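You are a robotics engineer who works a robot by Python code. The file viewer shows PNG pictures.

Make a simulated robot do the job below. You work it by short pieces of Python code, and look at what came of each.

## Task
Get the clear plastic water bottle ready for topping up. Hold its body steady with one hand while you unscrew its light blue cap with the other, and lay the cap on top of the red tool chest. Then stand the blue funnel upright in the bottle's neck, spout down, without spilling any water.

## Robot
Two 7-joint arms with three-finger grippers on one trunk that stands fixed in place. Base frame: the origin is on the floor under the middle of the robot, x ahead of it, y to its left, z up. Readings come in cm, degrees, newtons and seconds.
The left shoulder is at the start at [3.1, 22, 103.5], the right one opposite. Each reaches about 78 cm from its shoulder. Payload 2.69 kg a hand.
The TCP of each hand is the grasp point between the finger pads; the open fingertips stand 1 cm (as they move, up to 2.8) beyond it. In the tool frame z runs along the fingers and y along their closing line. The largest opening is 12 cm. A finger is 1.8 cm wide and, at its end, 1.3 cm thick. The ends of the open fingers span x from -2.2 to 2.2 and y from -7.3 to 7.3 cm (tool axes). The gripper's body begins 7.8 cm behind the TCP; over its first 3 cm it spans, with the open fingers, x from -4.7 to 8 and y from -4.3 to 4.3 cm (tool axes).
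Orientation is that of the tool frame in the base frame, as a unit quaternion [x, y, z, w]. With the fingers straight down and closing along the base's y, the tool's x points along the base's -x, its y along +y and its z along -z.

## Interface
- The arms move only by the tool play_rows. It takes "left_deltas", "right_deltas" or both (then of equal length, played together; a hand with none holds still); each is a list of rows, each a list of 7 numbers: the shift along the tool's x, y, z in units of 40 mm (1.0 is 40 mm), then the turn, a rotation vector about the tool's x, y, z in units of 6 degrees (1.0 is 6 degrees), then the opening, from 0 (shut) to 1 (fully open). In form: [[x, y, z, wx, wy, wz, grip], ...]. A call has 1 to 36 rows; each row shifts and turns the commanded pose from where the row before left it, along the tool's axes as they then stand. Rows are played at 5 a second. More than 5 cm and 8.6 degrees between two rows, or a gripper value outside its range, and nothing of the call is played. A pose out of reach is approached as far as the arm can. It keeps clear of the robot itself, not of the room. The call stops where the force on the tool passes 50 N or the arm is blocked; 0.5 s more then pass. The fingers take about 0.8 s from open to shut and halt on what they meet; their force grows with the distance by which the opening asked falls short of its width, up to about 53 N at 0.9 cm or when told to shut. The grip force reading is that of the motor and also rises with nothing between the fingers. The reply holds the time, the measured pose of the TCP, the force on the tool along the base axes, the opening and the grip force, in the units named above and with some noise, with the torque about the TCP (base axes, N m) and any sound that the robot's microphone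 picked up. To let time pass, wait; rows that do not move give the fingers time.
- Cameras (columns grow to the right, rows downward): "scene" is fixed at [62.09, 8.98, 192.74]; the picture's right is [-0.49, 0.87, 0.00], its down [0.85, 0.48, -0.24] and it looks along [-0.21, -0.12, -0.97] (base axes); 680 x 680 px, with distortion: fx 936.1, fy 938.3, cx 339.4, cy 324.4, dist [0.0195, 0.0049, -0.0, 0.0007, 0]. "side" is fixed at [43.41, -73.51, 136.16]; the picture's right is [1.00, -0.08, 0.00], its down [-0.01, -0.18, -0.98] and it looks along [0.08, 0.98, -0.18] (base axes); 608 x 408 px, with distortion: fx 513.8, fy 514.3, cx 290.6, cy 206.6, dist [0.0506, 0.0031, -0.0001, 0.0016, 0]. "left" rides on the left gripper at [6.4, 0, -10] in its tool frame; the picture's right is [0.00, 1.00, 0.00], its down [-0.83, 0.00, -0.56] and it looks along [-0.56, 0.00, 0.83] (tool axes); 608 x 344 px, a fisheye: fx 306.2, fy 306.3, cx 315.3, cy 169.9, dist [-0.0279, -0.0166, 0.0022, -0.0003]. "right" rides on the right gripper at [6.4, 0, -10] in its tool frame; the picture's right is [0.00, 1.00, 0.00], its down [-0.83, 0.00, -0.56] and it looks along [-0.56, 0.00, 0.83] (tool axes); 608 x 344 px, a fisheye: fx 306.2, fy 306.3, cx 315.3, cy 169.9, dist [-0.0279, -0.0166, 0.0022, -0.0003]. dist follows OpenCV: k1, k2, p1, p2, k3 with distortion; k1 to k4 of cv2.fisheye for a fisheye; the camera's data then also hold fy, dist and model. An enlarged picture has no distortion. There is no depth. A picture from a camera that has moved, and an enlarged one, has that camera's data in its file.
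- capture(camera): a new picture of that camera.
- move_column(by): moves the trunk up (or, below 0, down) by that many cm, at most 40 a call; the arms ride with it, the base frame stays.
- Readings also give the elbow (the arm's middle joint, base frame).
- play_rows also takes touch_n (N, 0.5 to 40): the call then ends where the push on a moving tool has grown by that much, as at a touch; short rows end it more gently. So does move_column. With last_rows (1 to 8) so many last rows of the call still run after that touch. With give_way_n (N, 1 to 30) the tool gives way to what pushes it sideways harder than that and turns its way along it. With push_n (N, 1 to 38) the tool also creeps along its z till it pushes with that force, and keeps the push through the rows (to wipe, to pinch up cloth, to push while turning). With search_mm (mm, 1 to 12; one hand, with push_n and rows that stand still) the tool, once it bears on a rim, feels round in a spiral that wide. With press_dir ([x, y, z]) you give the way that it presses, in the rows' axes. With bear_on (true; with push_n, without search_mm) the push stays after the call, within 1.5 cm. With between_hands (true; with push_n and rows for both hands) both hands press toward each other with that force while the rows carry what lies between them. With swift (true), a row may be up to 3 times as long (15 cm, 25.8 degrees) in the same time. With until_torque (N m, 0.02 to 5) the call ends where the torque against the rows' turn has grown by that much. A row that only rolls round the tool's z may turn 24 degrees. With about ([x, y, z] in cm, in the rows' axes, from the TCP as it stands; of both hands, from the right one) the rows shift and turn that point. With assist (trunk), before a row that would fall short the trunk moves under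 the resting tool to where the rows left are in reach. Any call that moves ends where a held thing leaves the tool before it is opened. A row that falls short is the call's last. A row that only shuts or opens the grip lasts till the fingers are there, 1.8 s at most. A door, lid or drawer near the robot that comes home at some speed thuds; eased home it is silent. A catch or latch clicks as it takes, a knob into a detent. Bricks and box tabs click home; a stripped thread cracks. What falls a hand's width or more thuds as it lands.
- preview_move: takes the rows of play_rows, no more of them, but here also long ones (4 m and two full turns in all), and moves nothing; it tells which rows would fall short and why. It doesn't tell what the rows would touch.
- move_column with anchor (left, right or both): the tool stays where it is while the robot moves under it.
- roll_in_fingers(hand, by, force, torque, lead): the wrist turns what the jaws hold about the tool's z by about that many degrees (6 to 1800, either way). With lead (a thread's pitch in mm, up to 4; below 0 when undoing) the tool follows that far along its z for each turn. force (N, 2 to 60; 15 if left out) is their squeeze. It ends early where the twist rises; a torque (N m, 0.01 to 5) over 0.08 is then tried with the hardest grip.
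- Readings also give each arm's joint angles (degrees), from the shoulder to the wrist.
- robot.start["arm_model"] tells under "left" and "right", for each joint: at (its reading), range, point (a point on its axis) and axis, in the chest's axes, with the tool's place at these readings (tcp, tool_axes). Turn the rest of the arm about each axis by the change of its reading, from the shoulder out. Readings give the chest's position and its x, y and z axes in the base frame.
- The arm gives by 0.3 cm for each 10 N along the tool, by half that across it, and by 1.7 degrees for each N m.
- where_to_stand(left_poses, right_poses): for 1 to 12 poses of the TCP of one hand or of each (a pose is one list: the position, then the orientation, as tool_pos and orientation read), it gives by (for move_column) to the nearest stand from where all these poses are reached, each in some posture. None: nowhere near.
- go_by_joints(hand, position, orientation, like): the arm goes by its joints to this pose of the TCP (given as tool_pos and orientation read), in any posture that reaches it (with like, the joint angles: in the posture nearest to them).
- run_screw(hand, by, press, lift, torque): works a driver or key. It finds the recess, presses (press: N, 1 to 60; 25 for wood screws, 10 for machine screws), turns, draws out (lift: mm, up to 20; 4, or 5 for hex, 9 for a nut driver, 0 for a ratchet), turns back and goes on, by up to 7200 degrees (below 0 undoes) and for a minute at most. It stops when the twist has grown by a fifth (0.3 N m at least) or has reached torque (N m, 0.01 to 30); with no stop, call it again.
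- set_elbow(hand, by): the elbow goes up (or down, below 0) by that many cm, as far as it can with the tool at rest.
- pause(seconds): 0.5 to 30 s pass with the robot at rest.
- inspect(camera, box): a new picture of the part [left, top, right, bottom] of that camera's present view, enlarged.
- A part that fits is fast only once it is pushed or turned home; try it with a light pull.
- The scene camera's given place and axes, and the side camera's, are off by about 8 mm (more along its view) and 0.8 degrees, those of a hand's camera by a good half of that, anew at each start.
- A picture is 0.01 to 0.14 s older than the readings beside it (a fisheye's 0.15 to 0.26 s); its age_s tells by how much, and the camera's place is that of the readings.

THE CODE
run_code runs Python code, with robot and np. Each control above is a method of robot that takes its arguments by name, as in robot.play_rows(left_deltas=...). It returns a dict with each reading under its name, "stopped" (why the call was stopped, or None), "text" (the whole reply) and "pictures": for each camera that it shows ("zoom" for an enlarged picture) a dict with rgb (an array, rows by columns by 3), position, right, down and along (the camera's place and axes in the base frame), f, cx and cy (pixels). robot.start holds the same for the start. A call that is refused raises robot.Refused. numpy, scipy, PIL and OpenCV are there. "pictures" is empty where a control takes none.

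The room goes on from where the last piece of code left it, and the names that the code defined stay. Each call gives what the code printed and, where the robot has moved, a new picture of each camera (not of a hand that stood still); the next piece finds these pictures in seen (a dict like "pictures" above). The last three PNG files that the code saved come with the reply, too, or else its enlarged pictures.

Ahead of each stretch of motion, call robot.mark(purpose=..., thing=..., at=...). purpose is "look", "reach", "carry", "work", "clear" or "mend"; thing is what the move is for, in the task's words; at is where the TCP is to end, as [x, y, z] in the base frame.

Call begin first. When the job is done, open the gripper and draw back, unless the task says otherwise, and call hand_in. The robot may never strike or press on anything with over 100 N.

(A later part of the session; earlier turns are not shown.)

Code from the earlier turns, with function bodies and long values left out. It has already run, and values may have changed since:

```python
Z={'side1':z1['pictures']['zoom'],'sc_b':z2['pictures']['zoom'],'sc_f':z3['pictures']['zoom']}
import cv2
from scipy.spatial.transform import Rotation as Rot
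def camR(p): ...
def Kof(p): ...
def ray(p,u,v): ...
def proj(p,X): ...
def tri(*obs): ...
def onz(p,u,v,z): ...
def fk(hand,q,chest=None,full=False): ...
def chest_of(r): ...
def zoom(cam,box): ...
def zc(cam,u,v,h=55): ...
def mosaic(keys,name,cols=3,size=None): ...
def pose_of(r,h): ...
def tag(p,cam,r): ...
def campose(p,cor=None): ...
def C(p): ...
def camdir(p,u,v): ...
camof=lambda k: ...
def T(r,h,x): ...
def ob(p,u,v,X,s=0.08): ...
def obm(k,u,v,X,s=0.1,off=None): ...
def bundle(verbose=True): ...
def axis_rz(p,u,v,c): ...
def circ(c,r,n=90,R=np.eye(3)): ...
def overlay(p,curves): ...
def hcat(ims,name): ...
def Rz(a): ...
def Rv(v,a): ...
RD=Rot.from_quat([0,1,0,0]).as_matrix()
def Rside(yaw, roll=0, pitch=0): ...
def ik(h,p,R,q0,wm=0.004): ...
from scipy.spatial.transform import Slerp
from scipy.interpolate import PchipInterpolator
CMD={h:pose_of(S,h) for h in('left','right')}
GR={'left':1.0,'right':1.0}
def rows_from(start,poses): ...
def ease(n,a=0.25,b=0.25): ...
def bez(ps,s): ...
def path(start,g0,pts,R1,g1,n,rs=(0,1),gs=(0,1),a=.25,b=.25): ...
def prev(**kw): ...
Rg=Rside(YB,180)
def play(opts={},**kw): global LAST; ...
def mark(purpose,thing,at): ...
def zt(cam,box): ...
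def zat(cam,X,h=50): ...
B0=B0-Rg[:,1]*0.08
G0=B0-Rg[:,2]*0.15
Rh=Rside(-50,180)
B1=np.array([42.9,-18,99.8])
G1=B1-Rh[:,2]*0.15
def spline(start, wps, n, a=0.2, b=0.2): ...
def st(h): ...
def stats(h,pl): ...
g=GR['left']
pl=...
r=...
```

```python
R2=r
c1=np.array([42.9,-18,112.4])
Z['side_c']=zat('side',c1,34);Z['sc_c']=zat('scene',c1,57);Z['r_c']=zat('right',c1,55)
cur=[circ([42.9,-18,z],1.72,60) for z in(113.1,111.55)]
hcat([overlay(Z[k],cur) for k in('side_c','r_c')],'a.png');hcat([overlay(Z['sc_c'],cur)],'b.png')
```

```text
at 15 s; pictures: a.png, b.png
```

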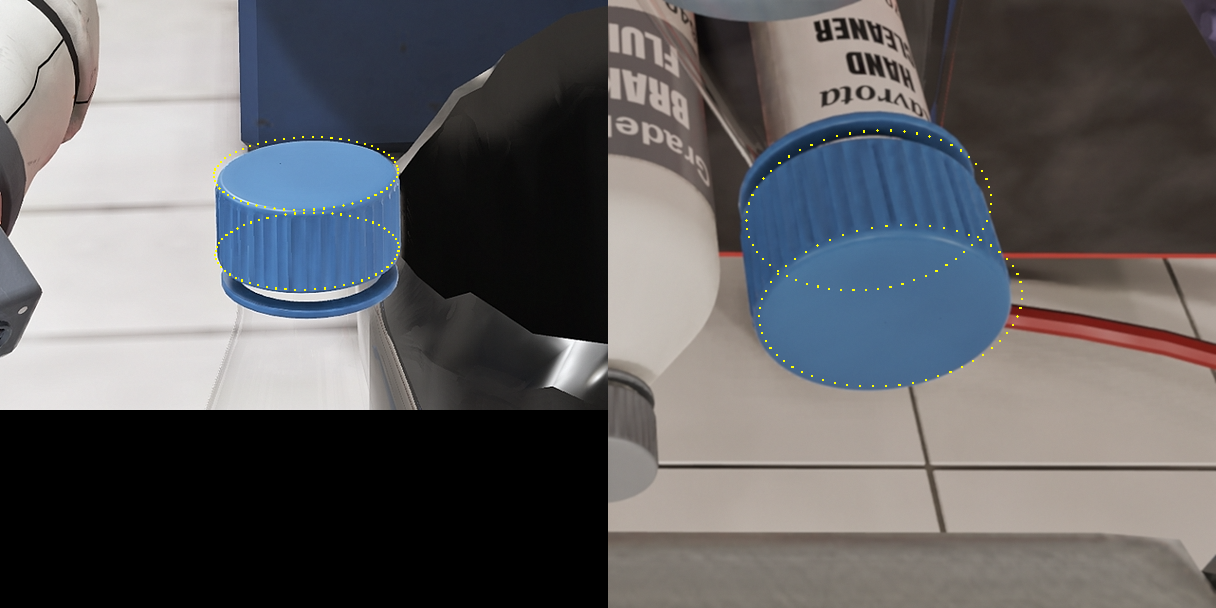

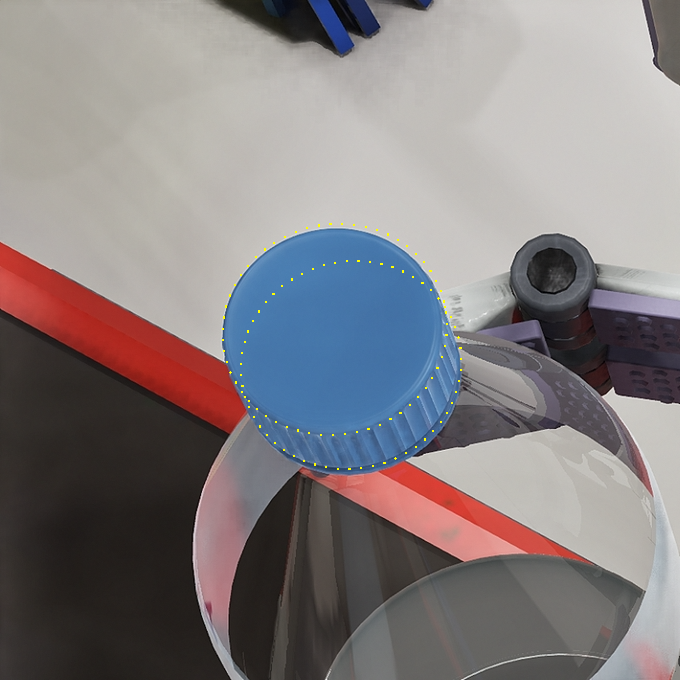

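```python
CH=chest_of(LAST)
K1=np.array([42.93,-18.05,114.35])
def tipz(gap): return 2.8-5.5*(1-np.sqrt(1-((gap/2-1.93)/5.5)**2))
def finger_pts(gap):
    zt_=tipz(gap);o=[]
    for x0,sg in((0,-1),(1.3,1),(-1.3,1)):
        for dx in(-.9,0,.9):
            for dy in(0,.65,1.3):
                for dz in np.linspace(0,-4.5,7):o.append([x0+dx,sg*(gap/2+dy),zt_+dz])
    return np.array(o)
def clr_cyl(pl,c,rad,ztop):
    o=[]
    for p,R,g in pl:
        X=p+finger_pts(g*12)@R.T;dr=np.linalg.norm(X[:,:2]-np.array(c)[:2],axis=1)-rad;dz=X[:,2]-ztop
        o.append(np.min(np.where((dr>0)&(dz>0),np.hypot(dr,dz),np.maximum(dr,dz))))
    return np.array(o)
W0=115
pl=path(CMD['right'],1,[np.array([39,-19,116]),K1+[0,0,1.2],K1],RD@Rz(W0),5.6/12,16,gs=(.5,1),a=.12,b=.15)
stats('right',pl);print(clr_cyl(pl,K1,1.72,113.1))
G1b=G1+[0,0,-.13]
pll=path(CMD['left'],GR['left'],[G1b],Rh,GR['left'],16)
ext=[(K1+[0,0,.3*a/360],RD@Rz(W0-a),.2) for a in range(20,301,20)]+[(K1+[0,0,2.8],RD@Rz(W0-300),.2)]
if 'every row' in prev(right=pl+ext)['text'] and clr_cyl(pl,K1,1.72,113.1).min()>.8:
    mark('reach','light blue cap',K1)
    r=play(right=pl,left=pll)
    Z['side_c']=zat('side',c1,50);Z['r_c']=zat('right',c1,100)
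    cur=[circ([*K1[:2],z],1.72,60) for z in(113.1,111.55)]
    hcat([overlay(Z[k],cur) for k in('side_c','r_c')],'a.png')
```

```text
cm [0.19 0.57 0.73 0.73 0.73 0.73 0.73 0.73 0.73 0.73 0.73 0.73 0.72 0.72 0.45 0.15]
deg [2.16 6.48 8.29 8.29 8.29 8.29 8.29 8.29 8.29 8.29 8.29 8.29 8.29 8.29 5.18 1.73]
[4.49 3.46 2.18 1.02 0.59 0.77 0.93 1.01 0.67 0.44 0.53 0.82 1.08 1.23 1.18 1.08]
every row is in reach
at 15 s; pictures: scene, side
```

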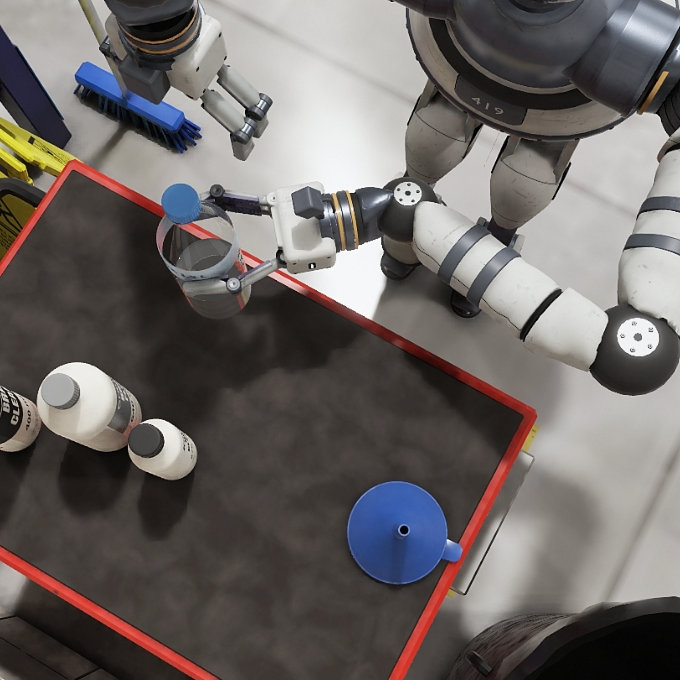

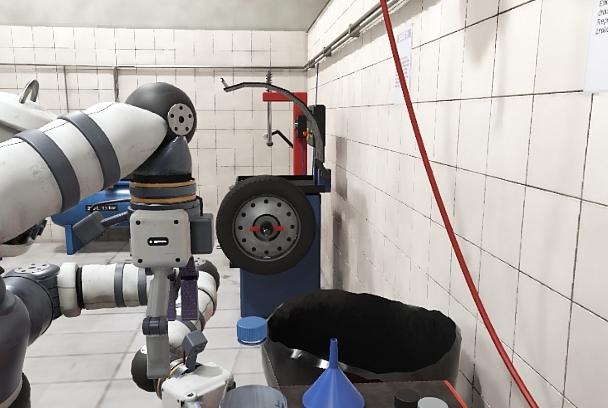

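```python
pl=path(CMD['right'],1,[np.array([37,-19.8,117.2]),K1+[-.3,0,2.0],K1],RD@Rz(W0),6/12,16,gs=(.62,1),a=.12,b=.15)
cl=clr_cyl(pl,K1,1.72,113.1);print(cl)
if 'every row' in prev(right=pl+ext)['text'] and cl.min()>.8:
    mark('reach','light blue cap',K1)
    r=play(right=pl,left=pll)
    Z['side_c']=zat('side',c1,50);Z['r_c']=zat('right',c1,100)
    cur=[circ([*K1[:2],z],1.72,60) for z in(113.1,111.55)]
    hcat([overlay(Z[k],cur) for k in('side_c','r_c')],'a.png')
```

```text
[4.53 3.58 2.44 1.54 1.36 1.62 1.82 1.94 2.04 1.96 1.64 1.52 1.55 1.54 1.39 1.28]
every row is in reach
right err [0.   0.26 0.02] [ 0.22 -0.13 -0.16]
left err [ 0.13 -0.04  0.03] [-0.1  -0.22  0.31]
time: 19.5
left_tool_pos: [42.93, -17.93, 99.7]
left_orientation: [0.64, -0.297, 0.643, 0.297]
left_force: [1.1, -0.3, 2.8]
left_wrist_torque: [0.01, 0.03, 0.04]
left_finger_gap: 7.28
left_finger_force: 24.5
left_joint angles: [109.1, 12.1, 80.6, 115.6, -9.2, 54.2, 101.1]
left_elbow: [32.09, 25.49, 103.7]
right_tool_pos: [42.93, -17.79, 114.37]
right_orientation: [0.844, 0.536, 0.002, -0.001]
right_force: [-0.1, 0.4, -0.5]
right_wrist_torque: [0.04, 0.0, 0.04]
right_finger_gap: 5.86
right_finger_force: 0.1
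right_joint angles: [167.3, 14.4, 41.6, 57.6, -30.6, -104.3, 140.3]
right_elbow: [19.48, -27.52, 127.4]
left joints allow a turn about the tool's z of: [350.0, -160.0]
right joints allow a turn about the tool's z of: [30.0, -320.0]
trunk travel left (down, up): [-39.9, 3.9]
chest position: [1.16, -0.12, 104.08]
chest axes: [[0.9539, 0.0, -0.3], [0.0, 1.0, 0.0001], [0.3, -0.0001, 0.9539]]
at 20 s; pictures: scene, right, left, side, a.png
```

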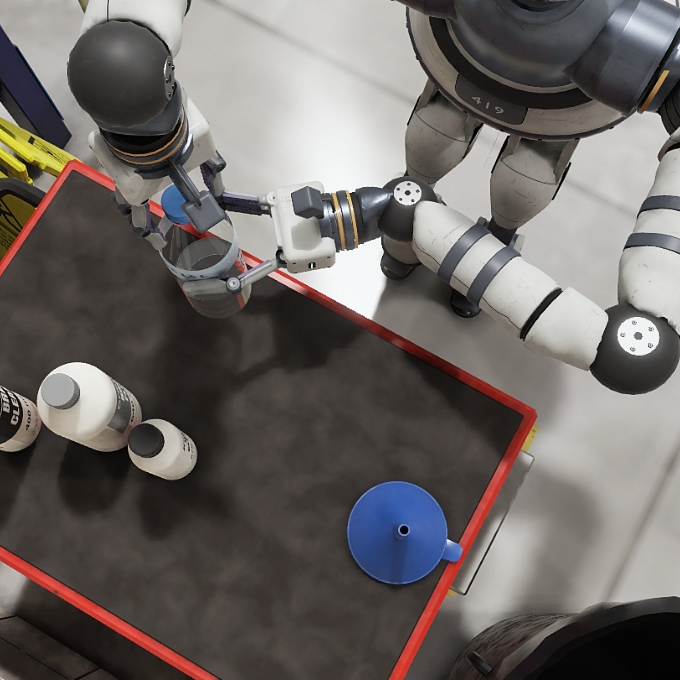

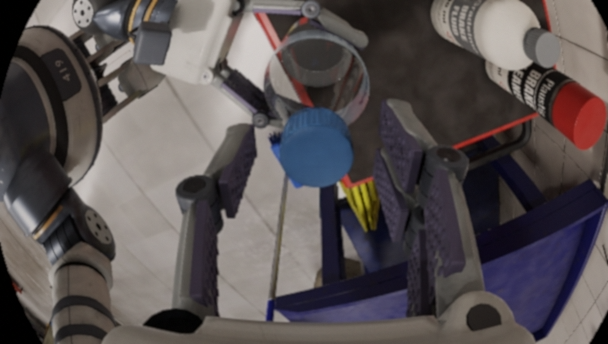

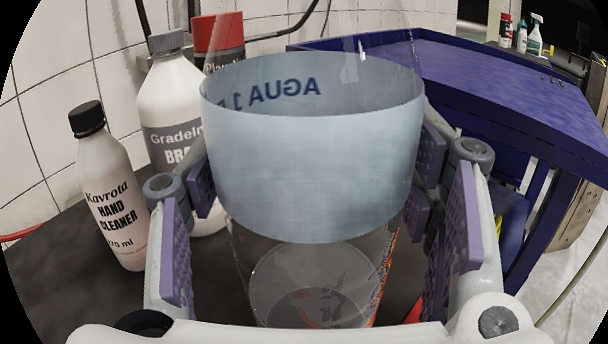

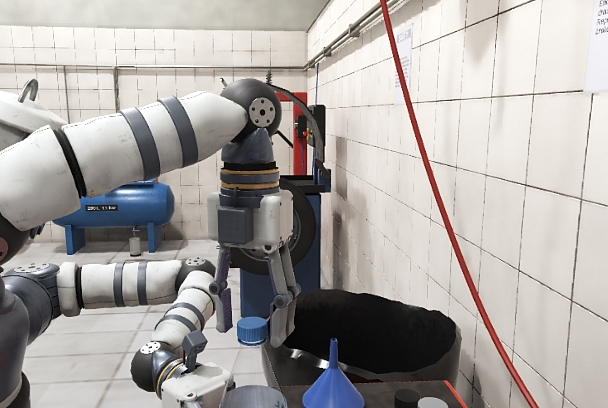

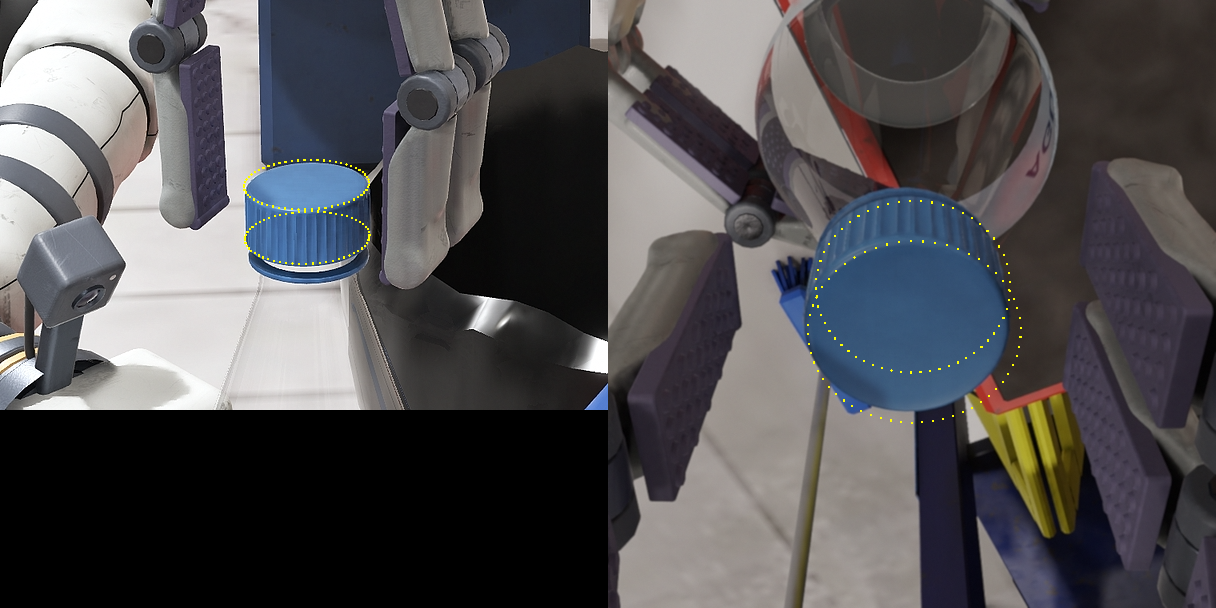

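```python
R3=r
def on_tool_y(p,u,v,h,y,rr=None):
    o,d=ray(C(p),u,v);tp_,tR=pose_of(rr or LAST,h);o=tR.T@(o-tp_);d=tR.T@d;return o+d*(y-o[1])/d[1]
def near_line(p,u,v,h,x,y):
    c=T(LAST,h,(x,y,2.7));return axis_rz(p,u,v,c)
print('thumb tip',near_line(Z['side_c'],200,229,'right',-.9,-3.05),near_line(Z['side_c'],228,205,'right',.9,-3.05))
print('finger tip',near_line(Z['side_c'],382,281,'right',-2.2,3.05))
print('cap bottom front/ring top front', axis_rz(Z['side_c'],308,265,K1+[0,-1.7,0]),axis_rz(Z['side_c'],308,279,K1+[0,-1.68,0]))
```

```text
thumb tip (0.15, 111.55) (0.12, 111.54)
finger tip (0.11, 111.6)
cap bottom front/ring top front (0.01, 111.51) (0.0, 111.09)
at 20 s; pictures: none, as the robot has not moved
```

```python
K2=K1+[-.05,-.16,.08]
mark('work','light blue cap',K2)
Rw=lambda a:RD@Rz(a)
pl=[((K1+K2)/2,Rw(W0),4.9/12),(K2,Rw(W0),4.0/12),(K2,Rw(W0),3.3/12),(K2,Rw(W0),2.3/12)]
r=play(right=pl)
if not r['stopped'] and 2.9<r['right_finger_gap']<3.7 and np.linalg.norm(r['right_force'])<12:
    pl=[(K2+[0,0,.28*a/360],Rw(W0-a),2.3/12) for a in(2,5,9,14,20,27,35)]
    r=play(dict(until_torque=2.5),right=pl)
```

```text
right err [-0.06  0.07 -0.02] [ 0.04  0.16 -0.42]
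time: 21.2
left_tool_pos: [42.93, -17.92, 99.7]
left_orientation: [0.64, -0.297, 0.643, 0.299]
left_force: [1.1, -1.4, 2.8]
left_mean force: [0.46, -0.86, 3.4]
left_wrist_torque: [0.02, 0.01, 0.07]
left_finger_gap: 7.28
left_finger_force: 24.3
left_joint angles: [109.1, 12.1, 80.6, 115.6, -9.1, 54.4, 101.1]
left_elbow: [32.09, 25.49, 103.7]
right_tool_pos: [42.82, -18.14, 114.41]
right_orientation: [0.845, 0.534, -0.001, -0.001]
right_force: [0.5, 1.0, -0.6]
right_mean force: [0.09, 0.24, -0.12]
right_wrist_torque: [0.02, 0.0, -0.09]
right_finger_gap: 3.27
right_finger_force: 46.8
right_joint angles: [166.5, 15.1, 43.7, 57.3, -32.4, -105.5, 141.2]
right_elbow: [19.33, -27.75, 127.13]
right joints allow a turn about the tool's z of: [30.0, -320.0]
trunk travel left (down, up): [-39.9, 3.9]
chest position: [1.16, -0.11, 104.09]
chest axes: [[0.954, 0.0, -0.2999], [0.0, 1.0, 0.0], [0.2999, 0.0, 0.954]]
right err [ 0.18  0.   -0.03] [-0.1   0.24 -0.02]
time: 23.1
left_tool_pos: [42.96, -17.92, 99.69]
left_orientation: [0.641, -0.298, 0.642, 0.299]
left_force: [1.6, -0.4, 3.5]
left_wrist_torque: [0.01, -0.02, 0.02]
left_finger_gap: 7.28
left_finger_force: 25.0
left_joint angles: [109.1, 12.0, 80.6, 115.5, -9.0, 54.3, 101.0]
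left_elbow: [32.18, 25.07, 103.94]
right_tool_pos: [43.06, -18.21, 114.43]
right_orientation: [0.643, 0.766, -0.002, -0.001]
right_force: [-0.7, 0.7, 2.6]
right_wrist_torque: [-0.03, 0.11, -0.04]
right_finger_gap: 3.27
right_finger_force: 47.2
right_joint angles: [164.3, 16.6, 49.1, 56.6, -36.6, -107.4, 107.8]
right_elbow: [20.03, -28.47, 126.73]
right joints allow a turn about the tool's z of: [70.0, -290.0]
trunk travel left (down, up): [-39.9, 3.9]
chest position: [1.16, -0.1, 104.09]
chest axes: [[0.954, -0.0001, -0.2998], [0.0, 1.0, -0.0002], [0.2998, 0.0001, 0.954]]
at 23 s; pictures: scene, right, left, side
```

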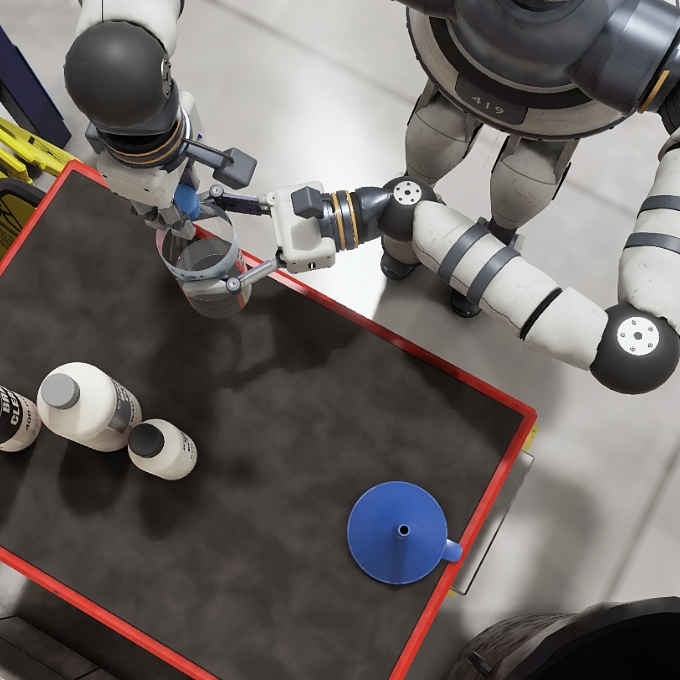

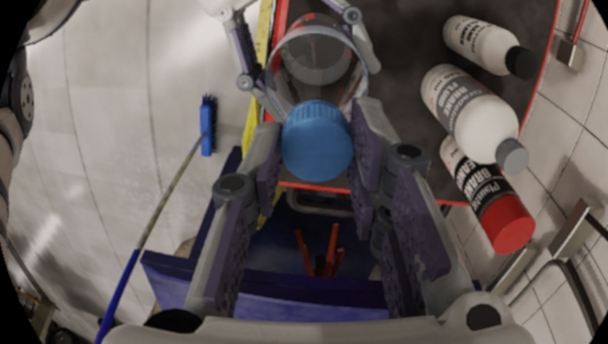

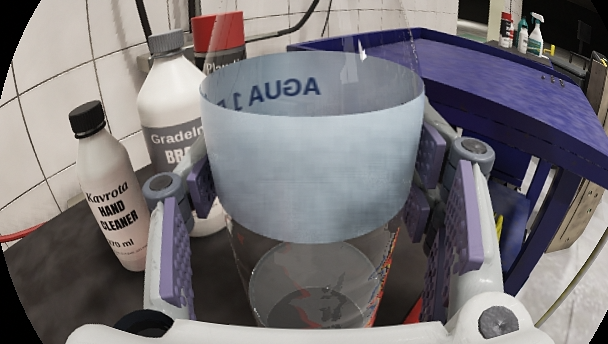

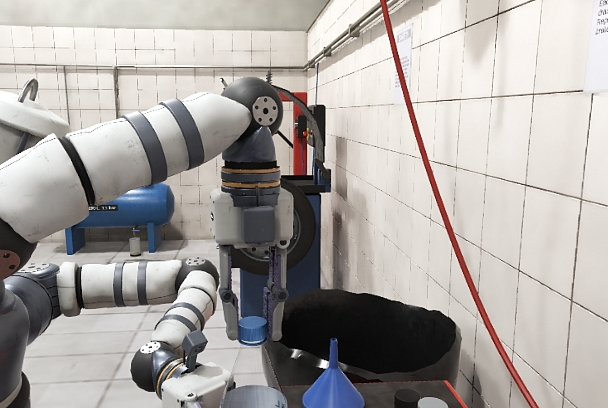

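```python
A=35+270*ease(15,.12,.15)
pl=[(K2+[0,0,.03+.36*(a-35)/270],Rw(W0-a),2.3/12) for a in A]
stats('right',pl)
mark('work','light blue cap',pl[-1][0])
try:
    r=play(dict(until_torque=1.5),right=pl)
    Z['side_c']=zat('side',c1,34)
except robot.Refused as e: print(e)
```

```text
cm [0.01 0.02 0.03 0.03 0.03 0.03 0.03 0.03 0.03 0.03 0.03 0.03 0.03 0.02 0.01]
deg [ 5.77 17.31 20.77 20.77 20.77 20.77 20.77 20.77 20.77 20.77 20.77 20.77 20.77 13.85  4.62]
right err [-0.11  0.1  -0.04] [ 0.02 -0.23 -0.02]
time: 26.5
left_tool_pos: [42.94, -17.93, 99.69]
left_orientation: [0.641, -0.298, 0.642, 0.298]
left_force: [0.5, -0.9, 3.1]
left_wrist_torque: [0.0, 0.01, 0.01]
left_finger_gap: 7.28
left_finger_force: 24.4
left_joint angles: [109.5, 12.1, 80.8, 115.7, -8.8, 54.3, 100.9]
left_elbow: [32.11, 25.16, 103.76]
right_tool_pos: [42.77, -18.11, 114.78]
right_orientation: [0.996, 0.087, 0.002, 0.0]
right_force: [0.0, 1.9, 0.0]
right_wrist_torque: [0.04, 0.01, -0.01]
right_finger_gap: 3.27
right_finger_force: 47.3
right_joint angles: [155.3, 21.8, 73.5, 56.8, -53.9, -115.7, -153.1]
right_elbow: [22.8, -30.17, 123.72]
right joints allow a turn about the tool's z of: [340.0, -10.0]
trunk travel left (down, up): [-39.9, 3.9]
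chest position: [1.23, -0.01, 104.12]
chest axes: [[0.9527, 0.0, -0.304], [0.0, 1.0, -0.0001], [0.304, 0.0001, 0.9527]]
at 27 s; pictures: scene, right, left, side, 100_zoom.png
```

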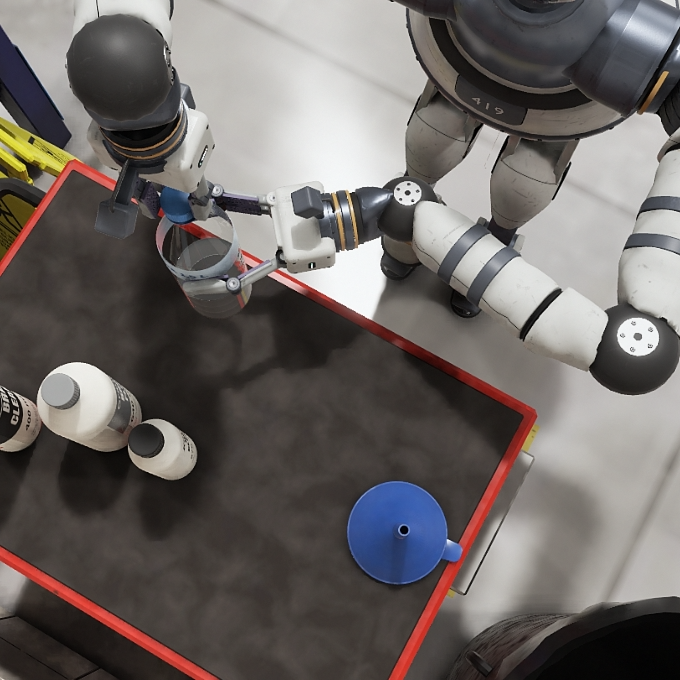

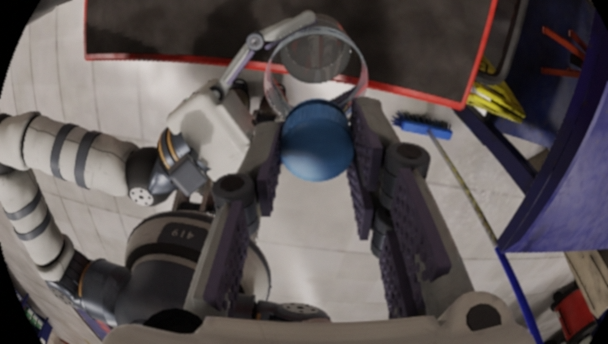

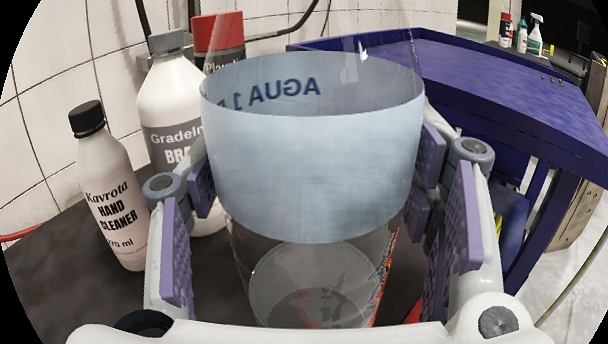

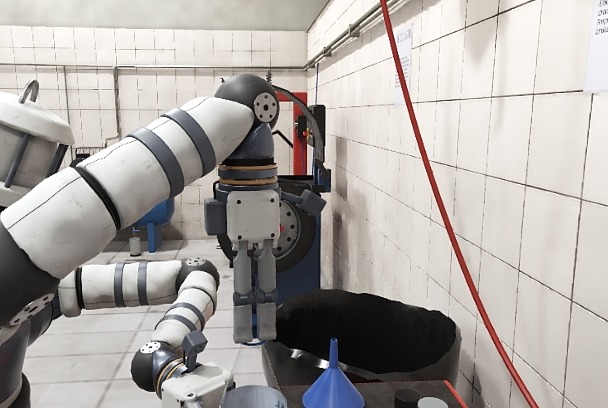

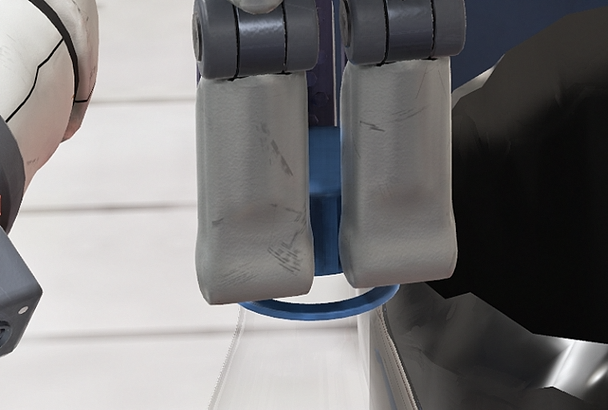

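```python
K3=CMD['right'][0].copy();Rk=CMD['right'][1]
prev(right=[(K3+[0,0,d],Rk,2.3/12) for d in(.2,.4,1,1.5,2,2.5)])
mark('work','light blue cap',K3+[0,0,.35])
r=play(dict(touch_n=6),right=[(K3+[0,0,d],Rk,2.3/12) for d in(.17,.35)])
Z['side_c']=zat('side',c1,34)
```

```text
every row is in reach
right err [ 0.03  0.02 -0.01] [ 0.12 -0.1  -0.02]
time: 27.2
left_tool_pos: [42.94, -17.91, 99.69]
left_orientation: [0.64, -0.297, 0.642, 0.299]
left_force: [1.2, -0.4, 3.8]
left_wrist_torque: [-0.04, 0.04, -0.02]
left_finger_gap: 7.28
left_finger_force: 24.8
left_joint angles: [109.4, 12.1, 80.7, 115.7, -8.9, 54.2, 101.0]
left_elbow: [32.11, 25.16, 103.76]
right_tool_pos: [42.91, -18.19, 115.16]
right_orientation: [0.996, 0.087, 0.001, -0.001]
right_force: [-1.1, 0.0, 0.3]
right_wrist_torque: [0.0, 0.03, -0.01]
right_finger_gap: 3.27
right_finger_force: 46.8
right_joint angles: [156.0, 21.1, 71.7, 55.5, -52.5, -115.6, -154.2]
right_elbow: [22.52, -30.02, 123.94]
right joints allow a turn about the tool's z of: [340.0, -10.0]
trunk travel left (down, up): [-39.9, 3.9]
chest position: [1.22, -0.02, 104.15]
chest axes: [[0.9531, 0.0, -0.3028], [0.0, 1.0, 0.0], [0.3028, 0.0, 0.9531]]
at 27 s; pictures: scene, right, left, side, 105_zoom.png
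```

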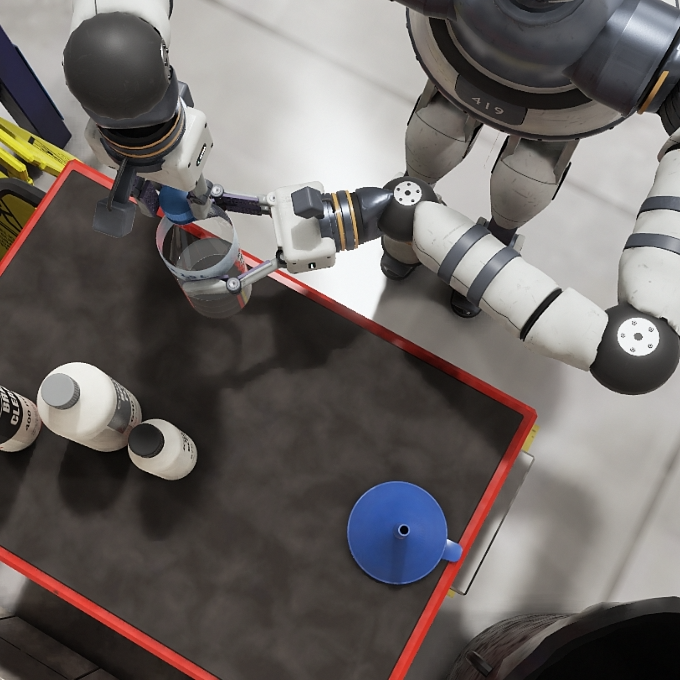

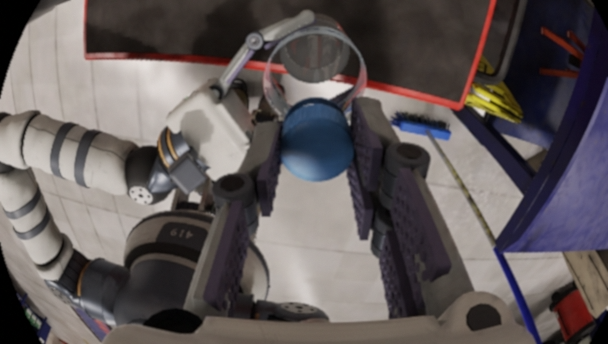

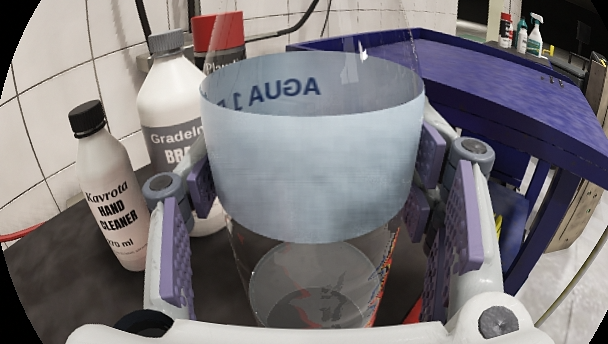

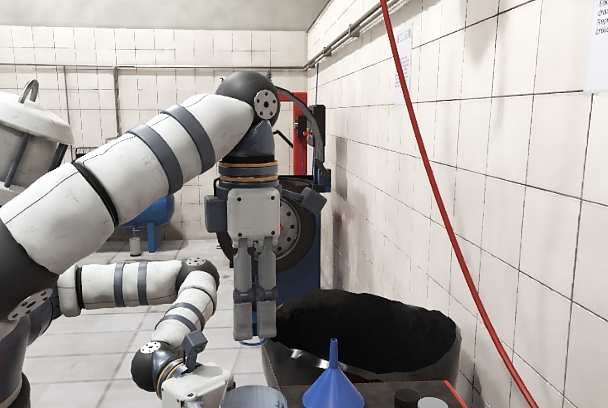

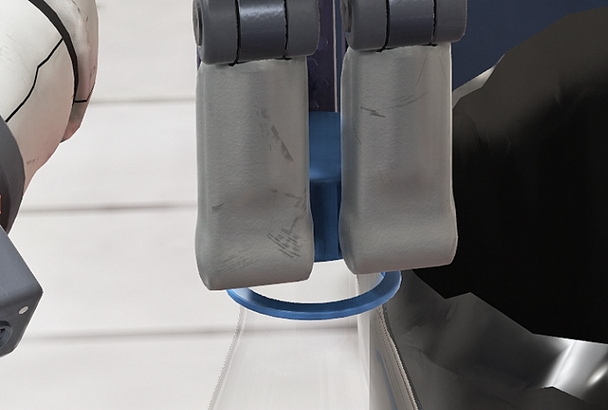

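```python
g=GR['right'];CP=np.array([46,-32.5,85.35]);Rc=Rw(-150)
up=CMD['right'][0]+[0,0,1.6]
pl1=path(CMD['right'],g,[up],Rk,g,4,a=.3,b=0)
pl2=path((up,Rk),g,[up+[0,-7,1.6],np.array([45.5,-33.5,118]),np.array([46,-32.5,108]),CP+[0,0,1.0]],Rc,g,19,a=.2,b=.3)
print(np.array([p for p,_,_ in pl2]))
print(clr_cyl(pl2,K1,1.6,113.0))
if 'every row' in prev(right=pl1+pl2+[(CP,Rc,g)])['text']:
    mark('carry','light blue cap',CP)
    r=play(dict(touch_n=6),right=pl1)
    if not r['stopped'] and abs(r['right_force'][2])<3:
        r=play(right=pl2)
        Z['side_n']=zat('side',c1,34);Z['sc_n']=zat('scene',c1,57)
```

```text
[[ 42.88 -18.58 116.85]
 [ 42.92 -19.7  117.07]
 [ 43.07 -21.57 117.31]
 [ 43.43 -24.2  117.31]
 [ 43.97 -26.93 116.6 ]
 [ 44.54 -29.18 114.93]
 [ 45.01 -30.66 112.52]
 [ 45.34 -31.53 109.79]
 [ 45.57 -32.02 106.96]
 [ 45.72 -32.29 104.1 ]
 [ 45.83 -32.44 101.22]
 [ 45.9  -32.5   98.34]
 [ 45.95 -32.52  95.45]
 [ 45.98 -32.52  92.67]
 [ 45.99 -32.51  90.4 ]
 [ 46.   -32.5   88.63]
 [ 46.   -32.5   87.36]
 [ 46.   -32.5   86.6 ]
 [ 46.   -32.5   86.35]]
[ 1.11  1.32  1.57  2.63  4.93  7.09  8.59  9.49 10.01 10.31 10.49 10.59 10.65 10.69 10.72 10.75 10.77 10.78 10.79]
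every row is in reach
right err [ 0.04 -0.02  0.05] [ 0.13 -0.22 -0.02]
time: 28.5
left_tool_pos: [42.93, -17.91, 99.69]
left_orientation: [0.64, -0.297, 0.643, 0.298]
left_force: [0.3, 0.6, 3.2]
left_wrist_torque: [0.04, 0.06, 0.01]
left_finger_gap: 7.28
left_finger_force: 24.2
left_joint angles: [109.5, 12.2, 80.8, 115.8, -8.9, 54.3, 100.9]
left_elbow: [32.11, 25.16, 103.76]
right_tool_pos: [42.92, -18.23, 116.82]
right_orientation: [0.996, 0.087, 0.002, -0.001]
right_force: [0.3, -0.2, -0.8]
right_wrist_torque: [0.04, -0.01, -0.03]
right_finger_gap: 3.27
right_finger_force: 46.9
right_joint angles: [160.9, 16.5, 60.3, 48.9, -44.6, -115.3, -160.7]
right_elbow: [21.5, -28.08, 125.43]
right joints allow a turn about the tool's z of: [340.0, -10.0]
trunk travel left (down, up): [-39.9, 3.9]
chest position: [1.24, -0.02, 104.11]
chest axes: [[0.9526, 0.0, -0.3043], [0.0, 1.0, 0.0], [0.3043, 0.0, 0.9526]]
right err [ 0.01 -0.03 -0.09] [0.   0.   0.09]
time: 32.7
left_tool_pos: [42.91, -17.89, 99.69]
left_orientation: [0.64, -0.297, 0.643, 0.298]
left_force: [0.9, 0.4, 4.0]
left_wrist_torque: [0.05, 0.01, 0.05]
left_finger_gap: 7.28
left_finger_force: 24.5
left_joint angles: [109.2, 12.2, 80.7, 115.7, -9.0, 54.2, 101.0]
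left_elbow: [32.23, 25.37, 104.1]
right_tool_pos: [46.01, -32.53, 86.26]
right_orientation: [0.966, -0.258, 0.0, 0.0]
right_force: [0.4, -0.4, 0.3]
right_wrist_torque: [0.01, 0.01, -0.02]
right_finger_gap: 3.27
right_finger_force: 46.2
right_joint angles: [149.5, 41.3, 31.4, 87.2, -55.7, -67.7, -127.2]
right_elbow: [21.47, -40.15, 116.78]
right joints allow a turn about the tool's z of: [360.0, -50.0]
trunk travel left (down, up): [-39.9, 3.9]
chest position: [1.21, -0.0, 104.18]
chest axes: [[0.9537, 0.0, -0.3009], [0.0, 1.0, 0.0], [0.3009, 0.0, 0.9537]]
at 33 s; pictures: scene, right, side, 111_zoom.png, 113_zoom.png
```

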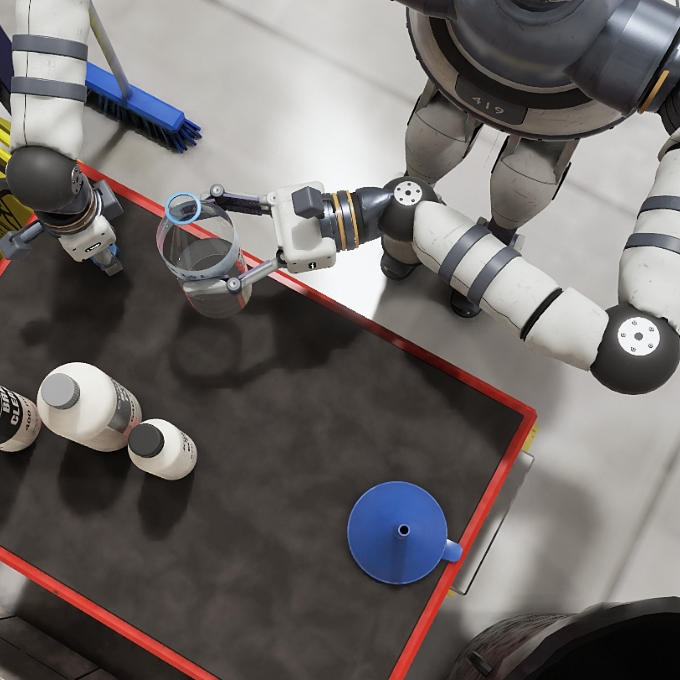

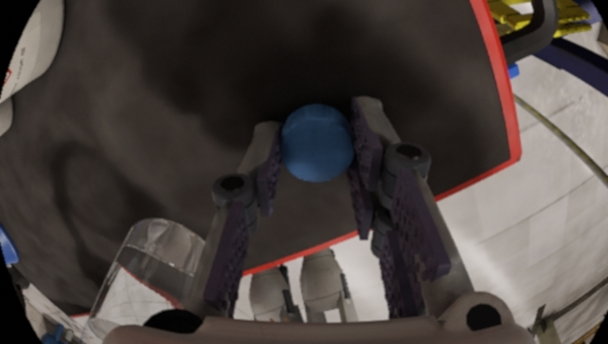

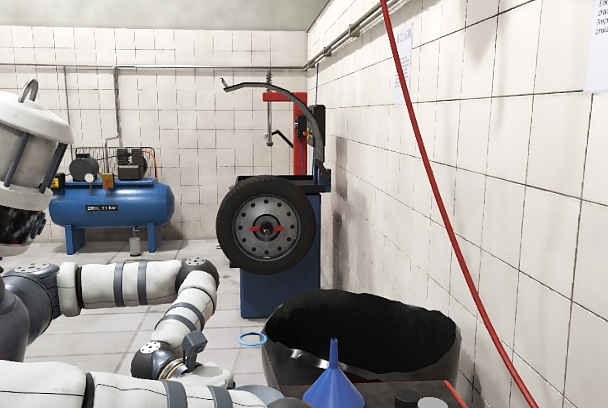

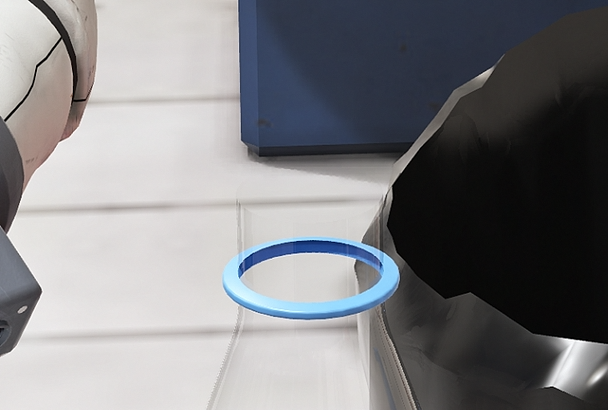

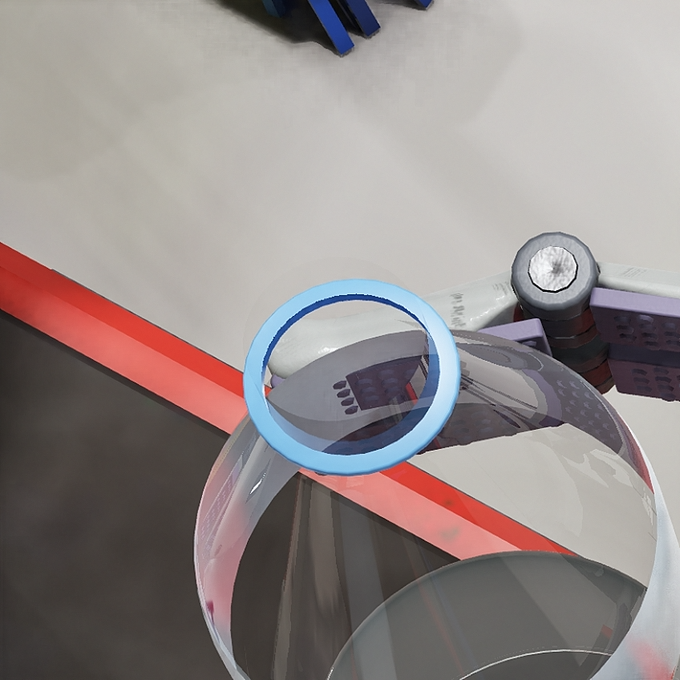

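```python
r=play(dict(touch_n=3),right=[(CP+[0,0,d],Rc,g) for d in(.7,.45,.25,.1,-.05,-.2,-.35)])
def enh(p,box,k=3,lo=None,hi=None):
    a=np.array(p['rgb']).astype(float)[box[1]:box[3],box[0]:box[2]].mean(2);m=np.median(a)
    lo=m-22 if lo is None else lo;hi=m+10 if hi is None else hi
    a=np.clip((a-lo)/(hi-lo),0,1)*255;a=cv2.resize(a,None,fx=k,fy=k,interpolation=cv2.INTER_CUBIC).clip(0,255);return np.dstack([a]*3)
hcat([enh(Z['side_n'],[200,140,420,340]),enh(Z['sc_n'],[220,220,480,480],2,lo=185,hi=215)],'a.png')
```

```text
right err [-0.01  0.06  0.8 ] [0.   0.   0.09]
time: 33.8
left_tool_pos: [42.92, -17.89, 99.69]
left_orientation: [0.64, -0.298, 0.641, 0.299]
left_force: [-0.7, -0.1, -1.8]
left_wrist_torque: [-0.03, -0.05, 0.0]
left_finger_gap: 7.28
left_finger_force: 24.0
left_joint angles: [109.3, 12.2, 80.7, 115.8, -8.9, 54.3, 101.0]
left_elbow: [32.23, 25.37, 104.1]
right_tool_pos: [45.99, -32.44, 85.8]
right_orientation: [0.966, -0.258, 0.0, 0.0]
right_force: [0.4, 0.7, 0.2]
right_wrist_torque: [-0.01, -0.04, -0.04]
right_finger_gap: 3.27
right_finger_force: 46.7
right_joint angles: [149.3, 41.4, 31.2, 87.5, -55.8, -67.2, -127.0]
right_elbow: [21.94, -40.2, 116.81]
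right joints allow a turn about the tool's z of: [360.0, -50.0]
trunk travel left (down, up): [-39.9, 3.9]
chest position: [1.24, -0.0, 104.16]
chest axes: [[0.9534, 0.0, -0.3018], [0.0, 1.0, 0.0], [0.3018, 0.0, 0.9534]]
stopped in row 3 (right hand): the force on the tool changed by as much as was asked; the commanded pose now lies on the row's line, as far along as the tool got
at 34 s; pictures: scene, right, side, a.png
```

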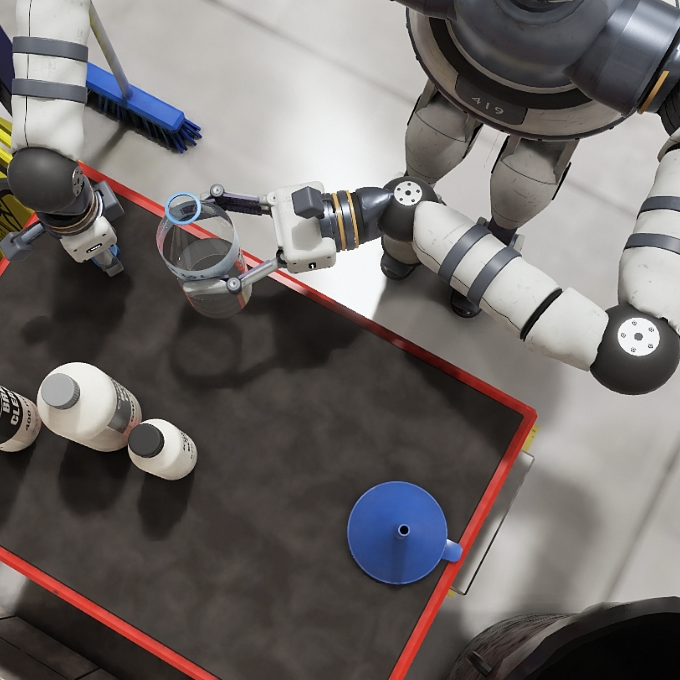

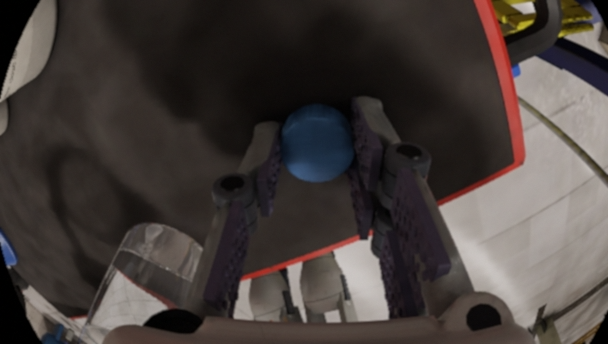

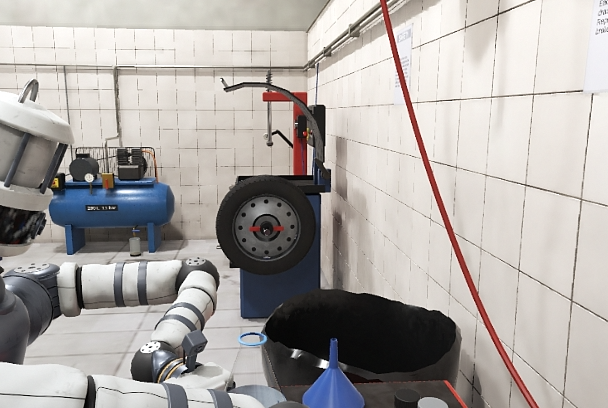

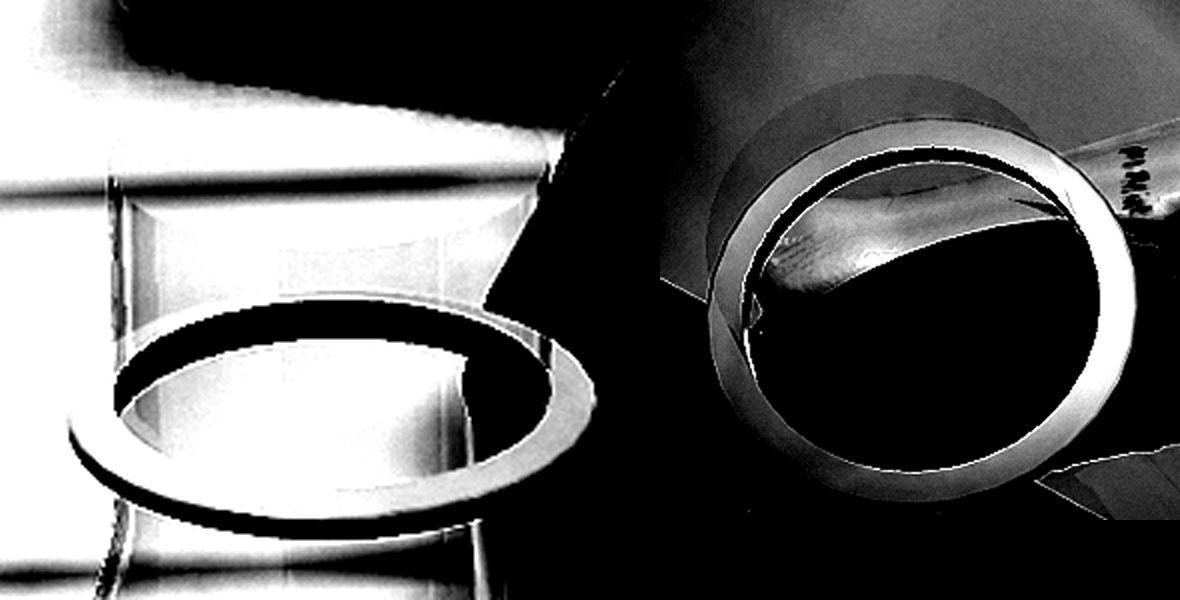

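```python
CMD['right']=(CMD['right'][0],Rc);p0=CMD['right'][0];RP=np.array([40,-34,97.])
mark('clear','light blue cap',RP)
pl=[(p0,Rc,4.6/12)]+path((p0,Rc),4.6/12,[p0+[0,0,7],RP],Rc,7/12,8,gs=(0,.5))
r=play(right=pl)
Z['sc_cap']=zat('scene',[46,-32.5,83.5],57)
g=GR['left']
pl=spline(st('left'),[(G1+[.15,.3,1.4],Rh,g),(np.array([53,-5.5,102.2]),Rside(-32,180),g),(G0+[-.4,0,1.5],Rg,g),(G0+[0,0,-.06],Rg,g)],24,.2,.25)
stats('left',pl)
if not r['stopped'] and r['left_finger_force']>15 and 'every row' in prev(left=pl)['text']:
    mark('carry','clear plastic water bottle',G0)
    r=play(left=pl)
```

```text
right err [0.05 0.   0.12] [ 0.02 -0.36 -0.16]
time: 36.5
left_tool_pos: [42.93, -17.89, 99.69]
left_orientation: [0.641, -0.297, 0.642, 0.298]
left_force: [-0.3, -0.2, -1.3]
left_wrist_torque: [-0.04, 0.01, 0.05]
left_finger_gap: 7.28
left_finger_force: 24.8
left_joint angles: [109.2, 12.2, 80.7, 115.7, -9.0, 54.2, 101.0]
left_elbow: [32.23, 25.37, 104.1]
right_tool_pos: [40.05, -34.0, 97.12]
right_orientation: [0.965, -0.26, 0.003, -0.001]
right_force: [0.1, 0.5, -0.2]
right_wrist_torque: [-0.03, 0.0, 0.04]
right_finger_gap: 6.98
right_finger_force: 0.0
right_joint angles: [165.8, 52.9, 39.2, 95.7, -59.2, -88.1, -122.7]
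right_elbow: [15.01, -44.11, 118.62]
right joints allow a turn about the tool's z of: [290.0, -50.0]
trunk travel left (down, up): [-39.9, 3.9]
chest position: [1.23, -0.0, 104.18]
chest axes: [[0.9536, 0.0, -0.301], [0.0, 1.0, 0.0], [0.301, 0.0, 0.9536]]
cm [0.09 0.28 0.46 0.54 0.44 1.04 1.63 2.06 2.33 2.42 2.35 2.12 1.73 1.69 1.85 1.82 1.6  1.18 0.58 0.45 0.48 0.37 0.22 0.07]
deg [0.   0.   0.   0.   1.05 2.13 2.13 2.13 2.13 2.13 2.13 2.13 2.11 1.69 1.69 1.69 1.69 1.69 1.44 0.   0.   0.   0.   0.  ]
every row is in reach
left err [0.16 0.13 0.13] [-0.32 -0.35  0.24]
time: 41.5
left_tool_pos: [61.35, -1.6, 99.87]
left_orientation: [0.692, -0.132, 0.697, 0.135]
left_force: [0.5, -0.4, -4.7]
left_wrist_torque: [-0.02, 0.0, -0.03]
left_finger_gap: 7.28
left_finger_force: 24.8
left_joint angles: [108.7, 24.0, 80.9, 98.2, -7.2, 53.0, 101.3]
left_elbow: [30.86, 31.24, 103.41]
right_tool_pos: [40.08, -34.0, 97.1]
right_orientation: [0.965, -0.26, 0.002, 0.0]
right_force: [0.6, -0.3, -0.1]
right_wrist_torque: [-0.03, -0.02, -0.03]
right_finger_gap: 6.98
right_finger_force: 0.0
right_joint angles: [165.8, 52.8, 39.1, 95.5, -59.1, -88.1, -122.7]
right_elbow: [15.27, -44.02, 118.71]
left joints allow a turn about the tool's z of: [200.0, -140.0]
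trunk travel left (down, up): [-39.9, 3.9]
chest position: [1.25, -0.0, 104.19]
chest axes: [[0.9536, 0.0, -0.301], [0.0, 1.0, 0.0], [0.301, 0.0, 0.9536]]
at 42 s; pictures: scene, right, left, side, 119_zoom.png
```

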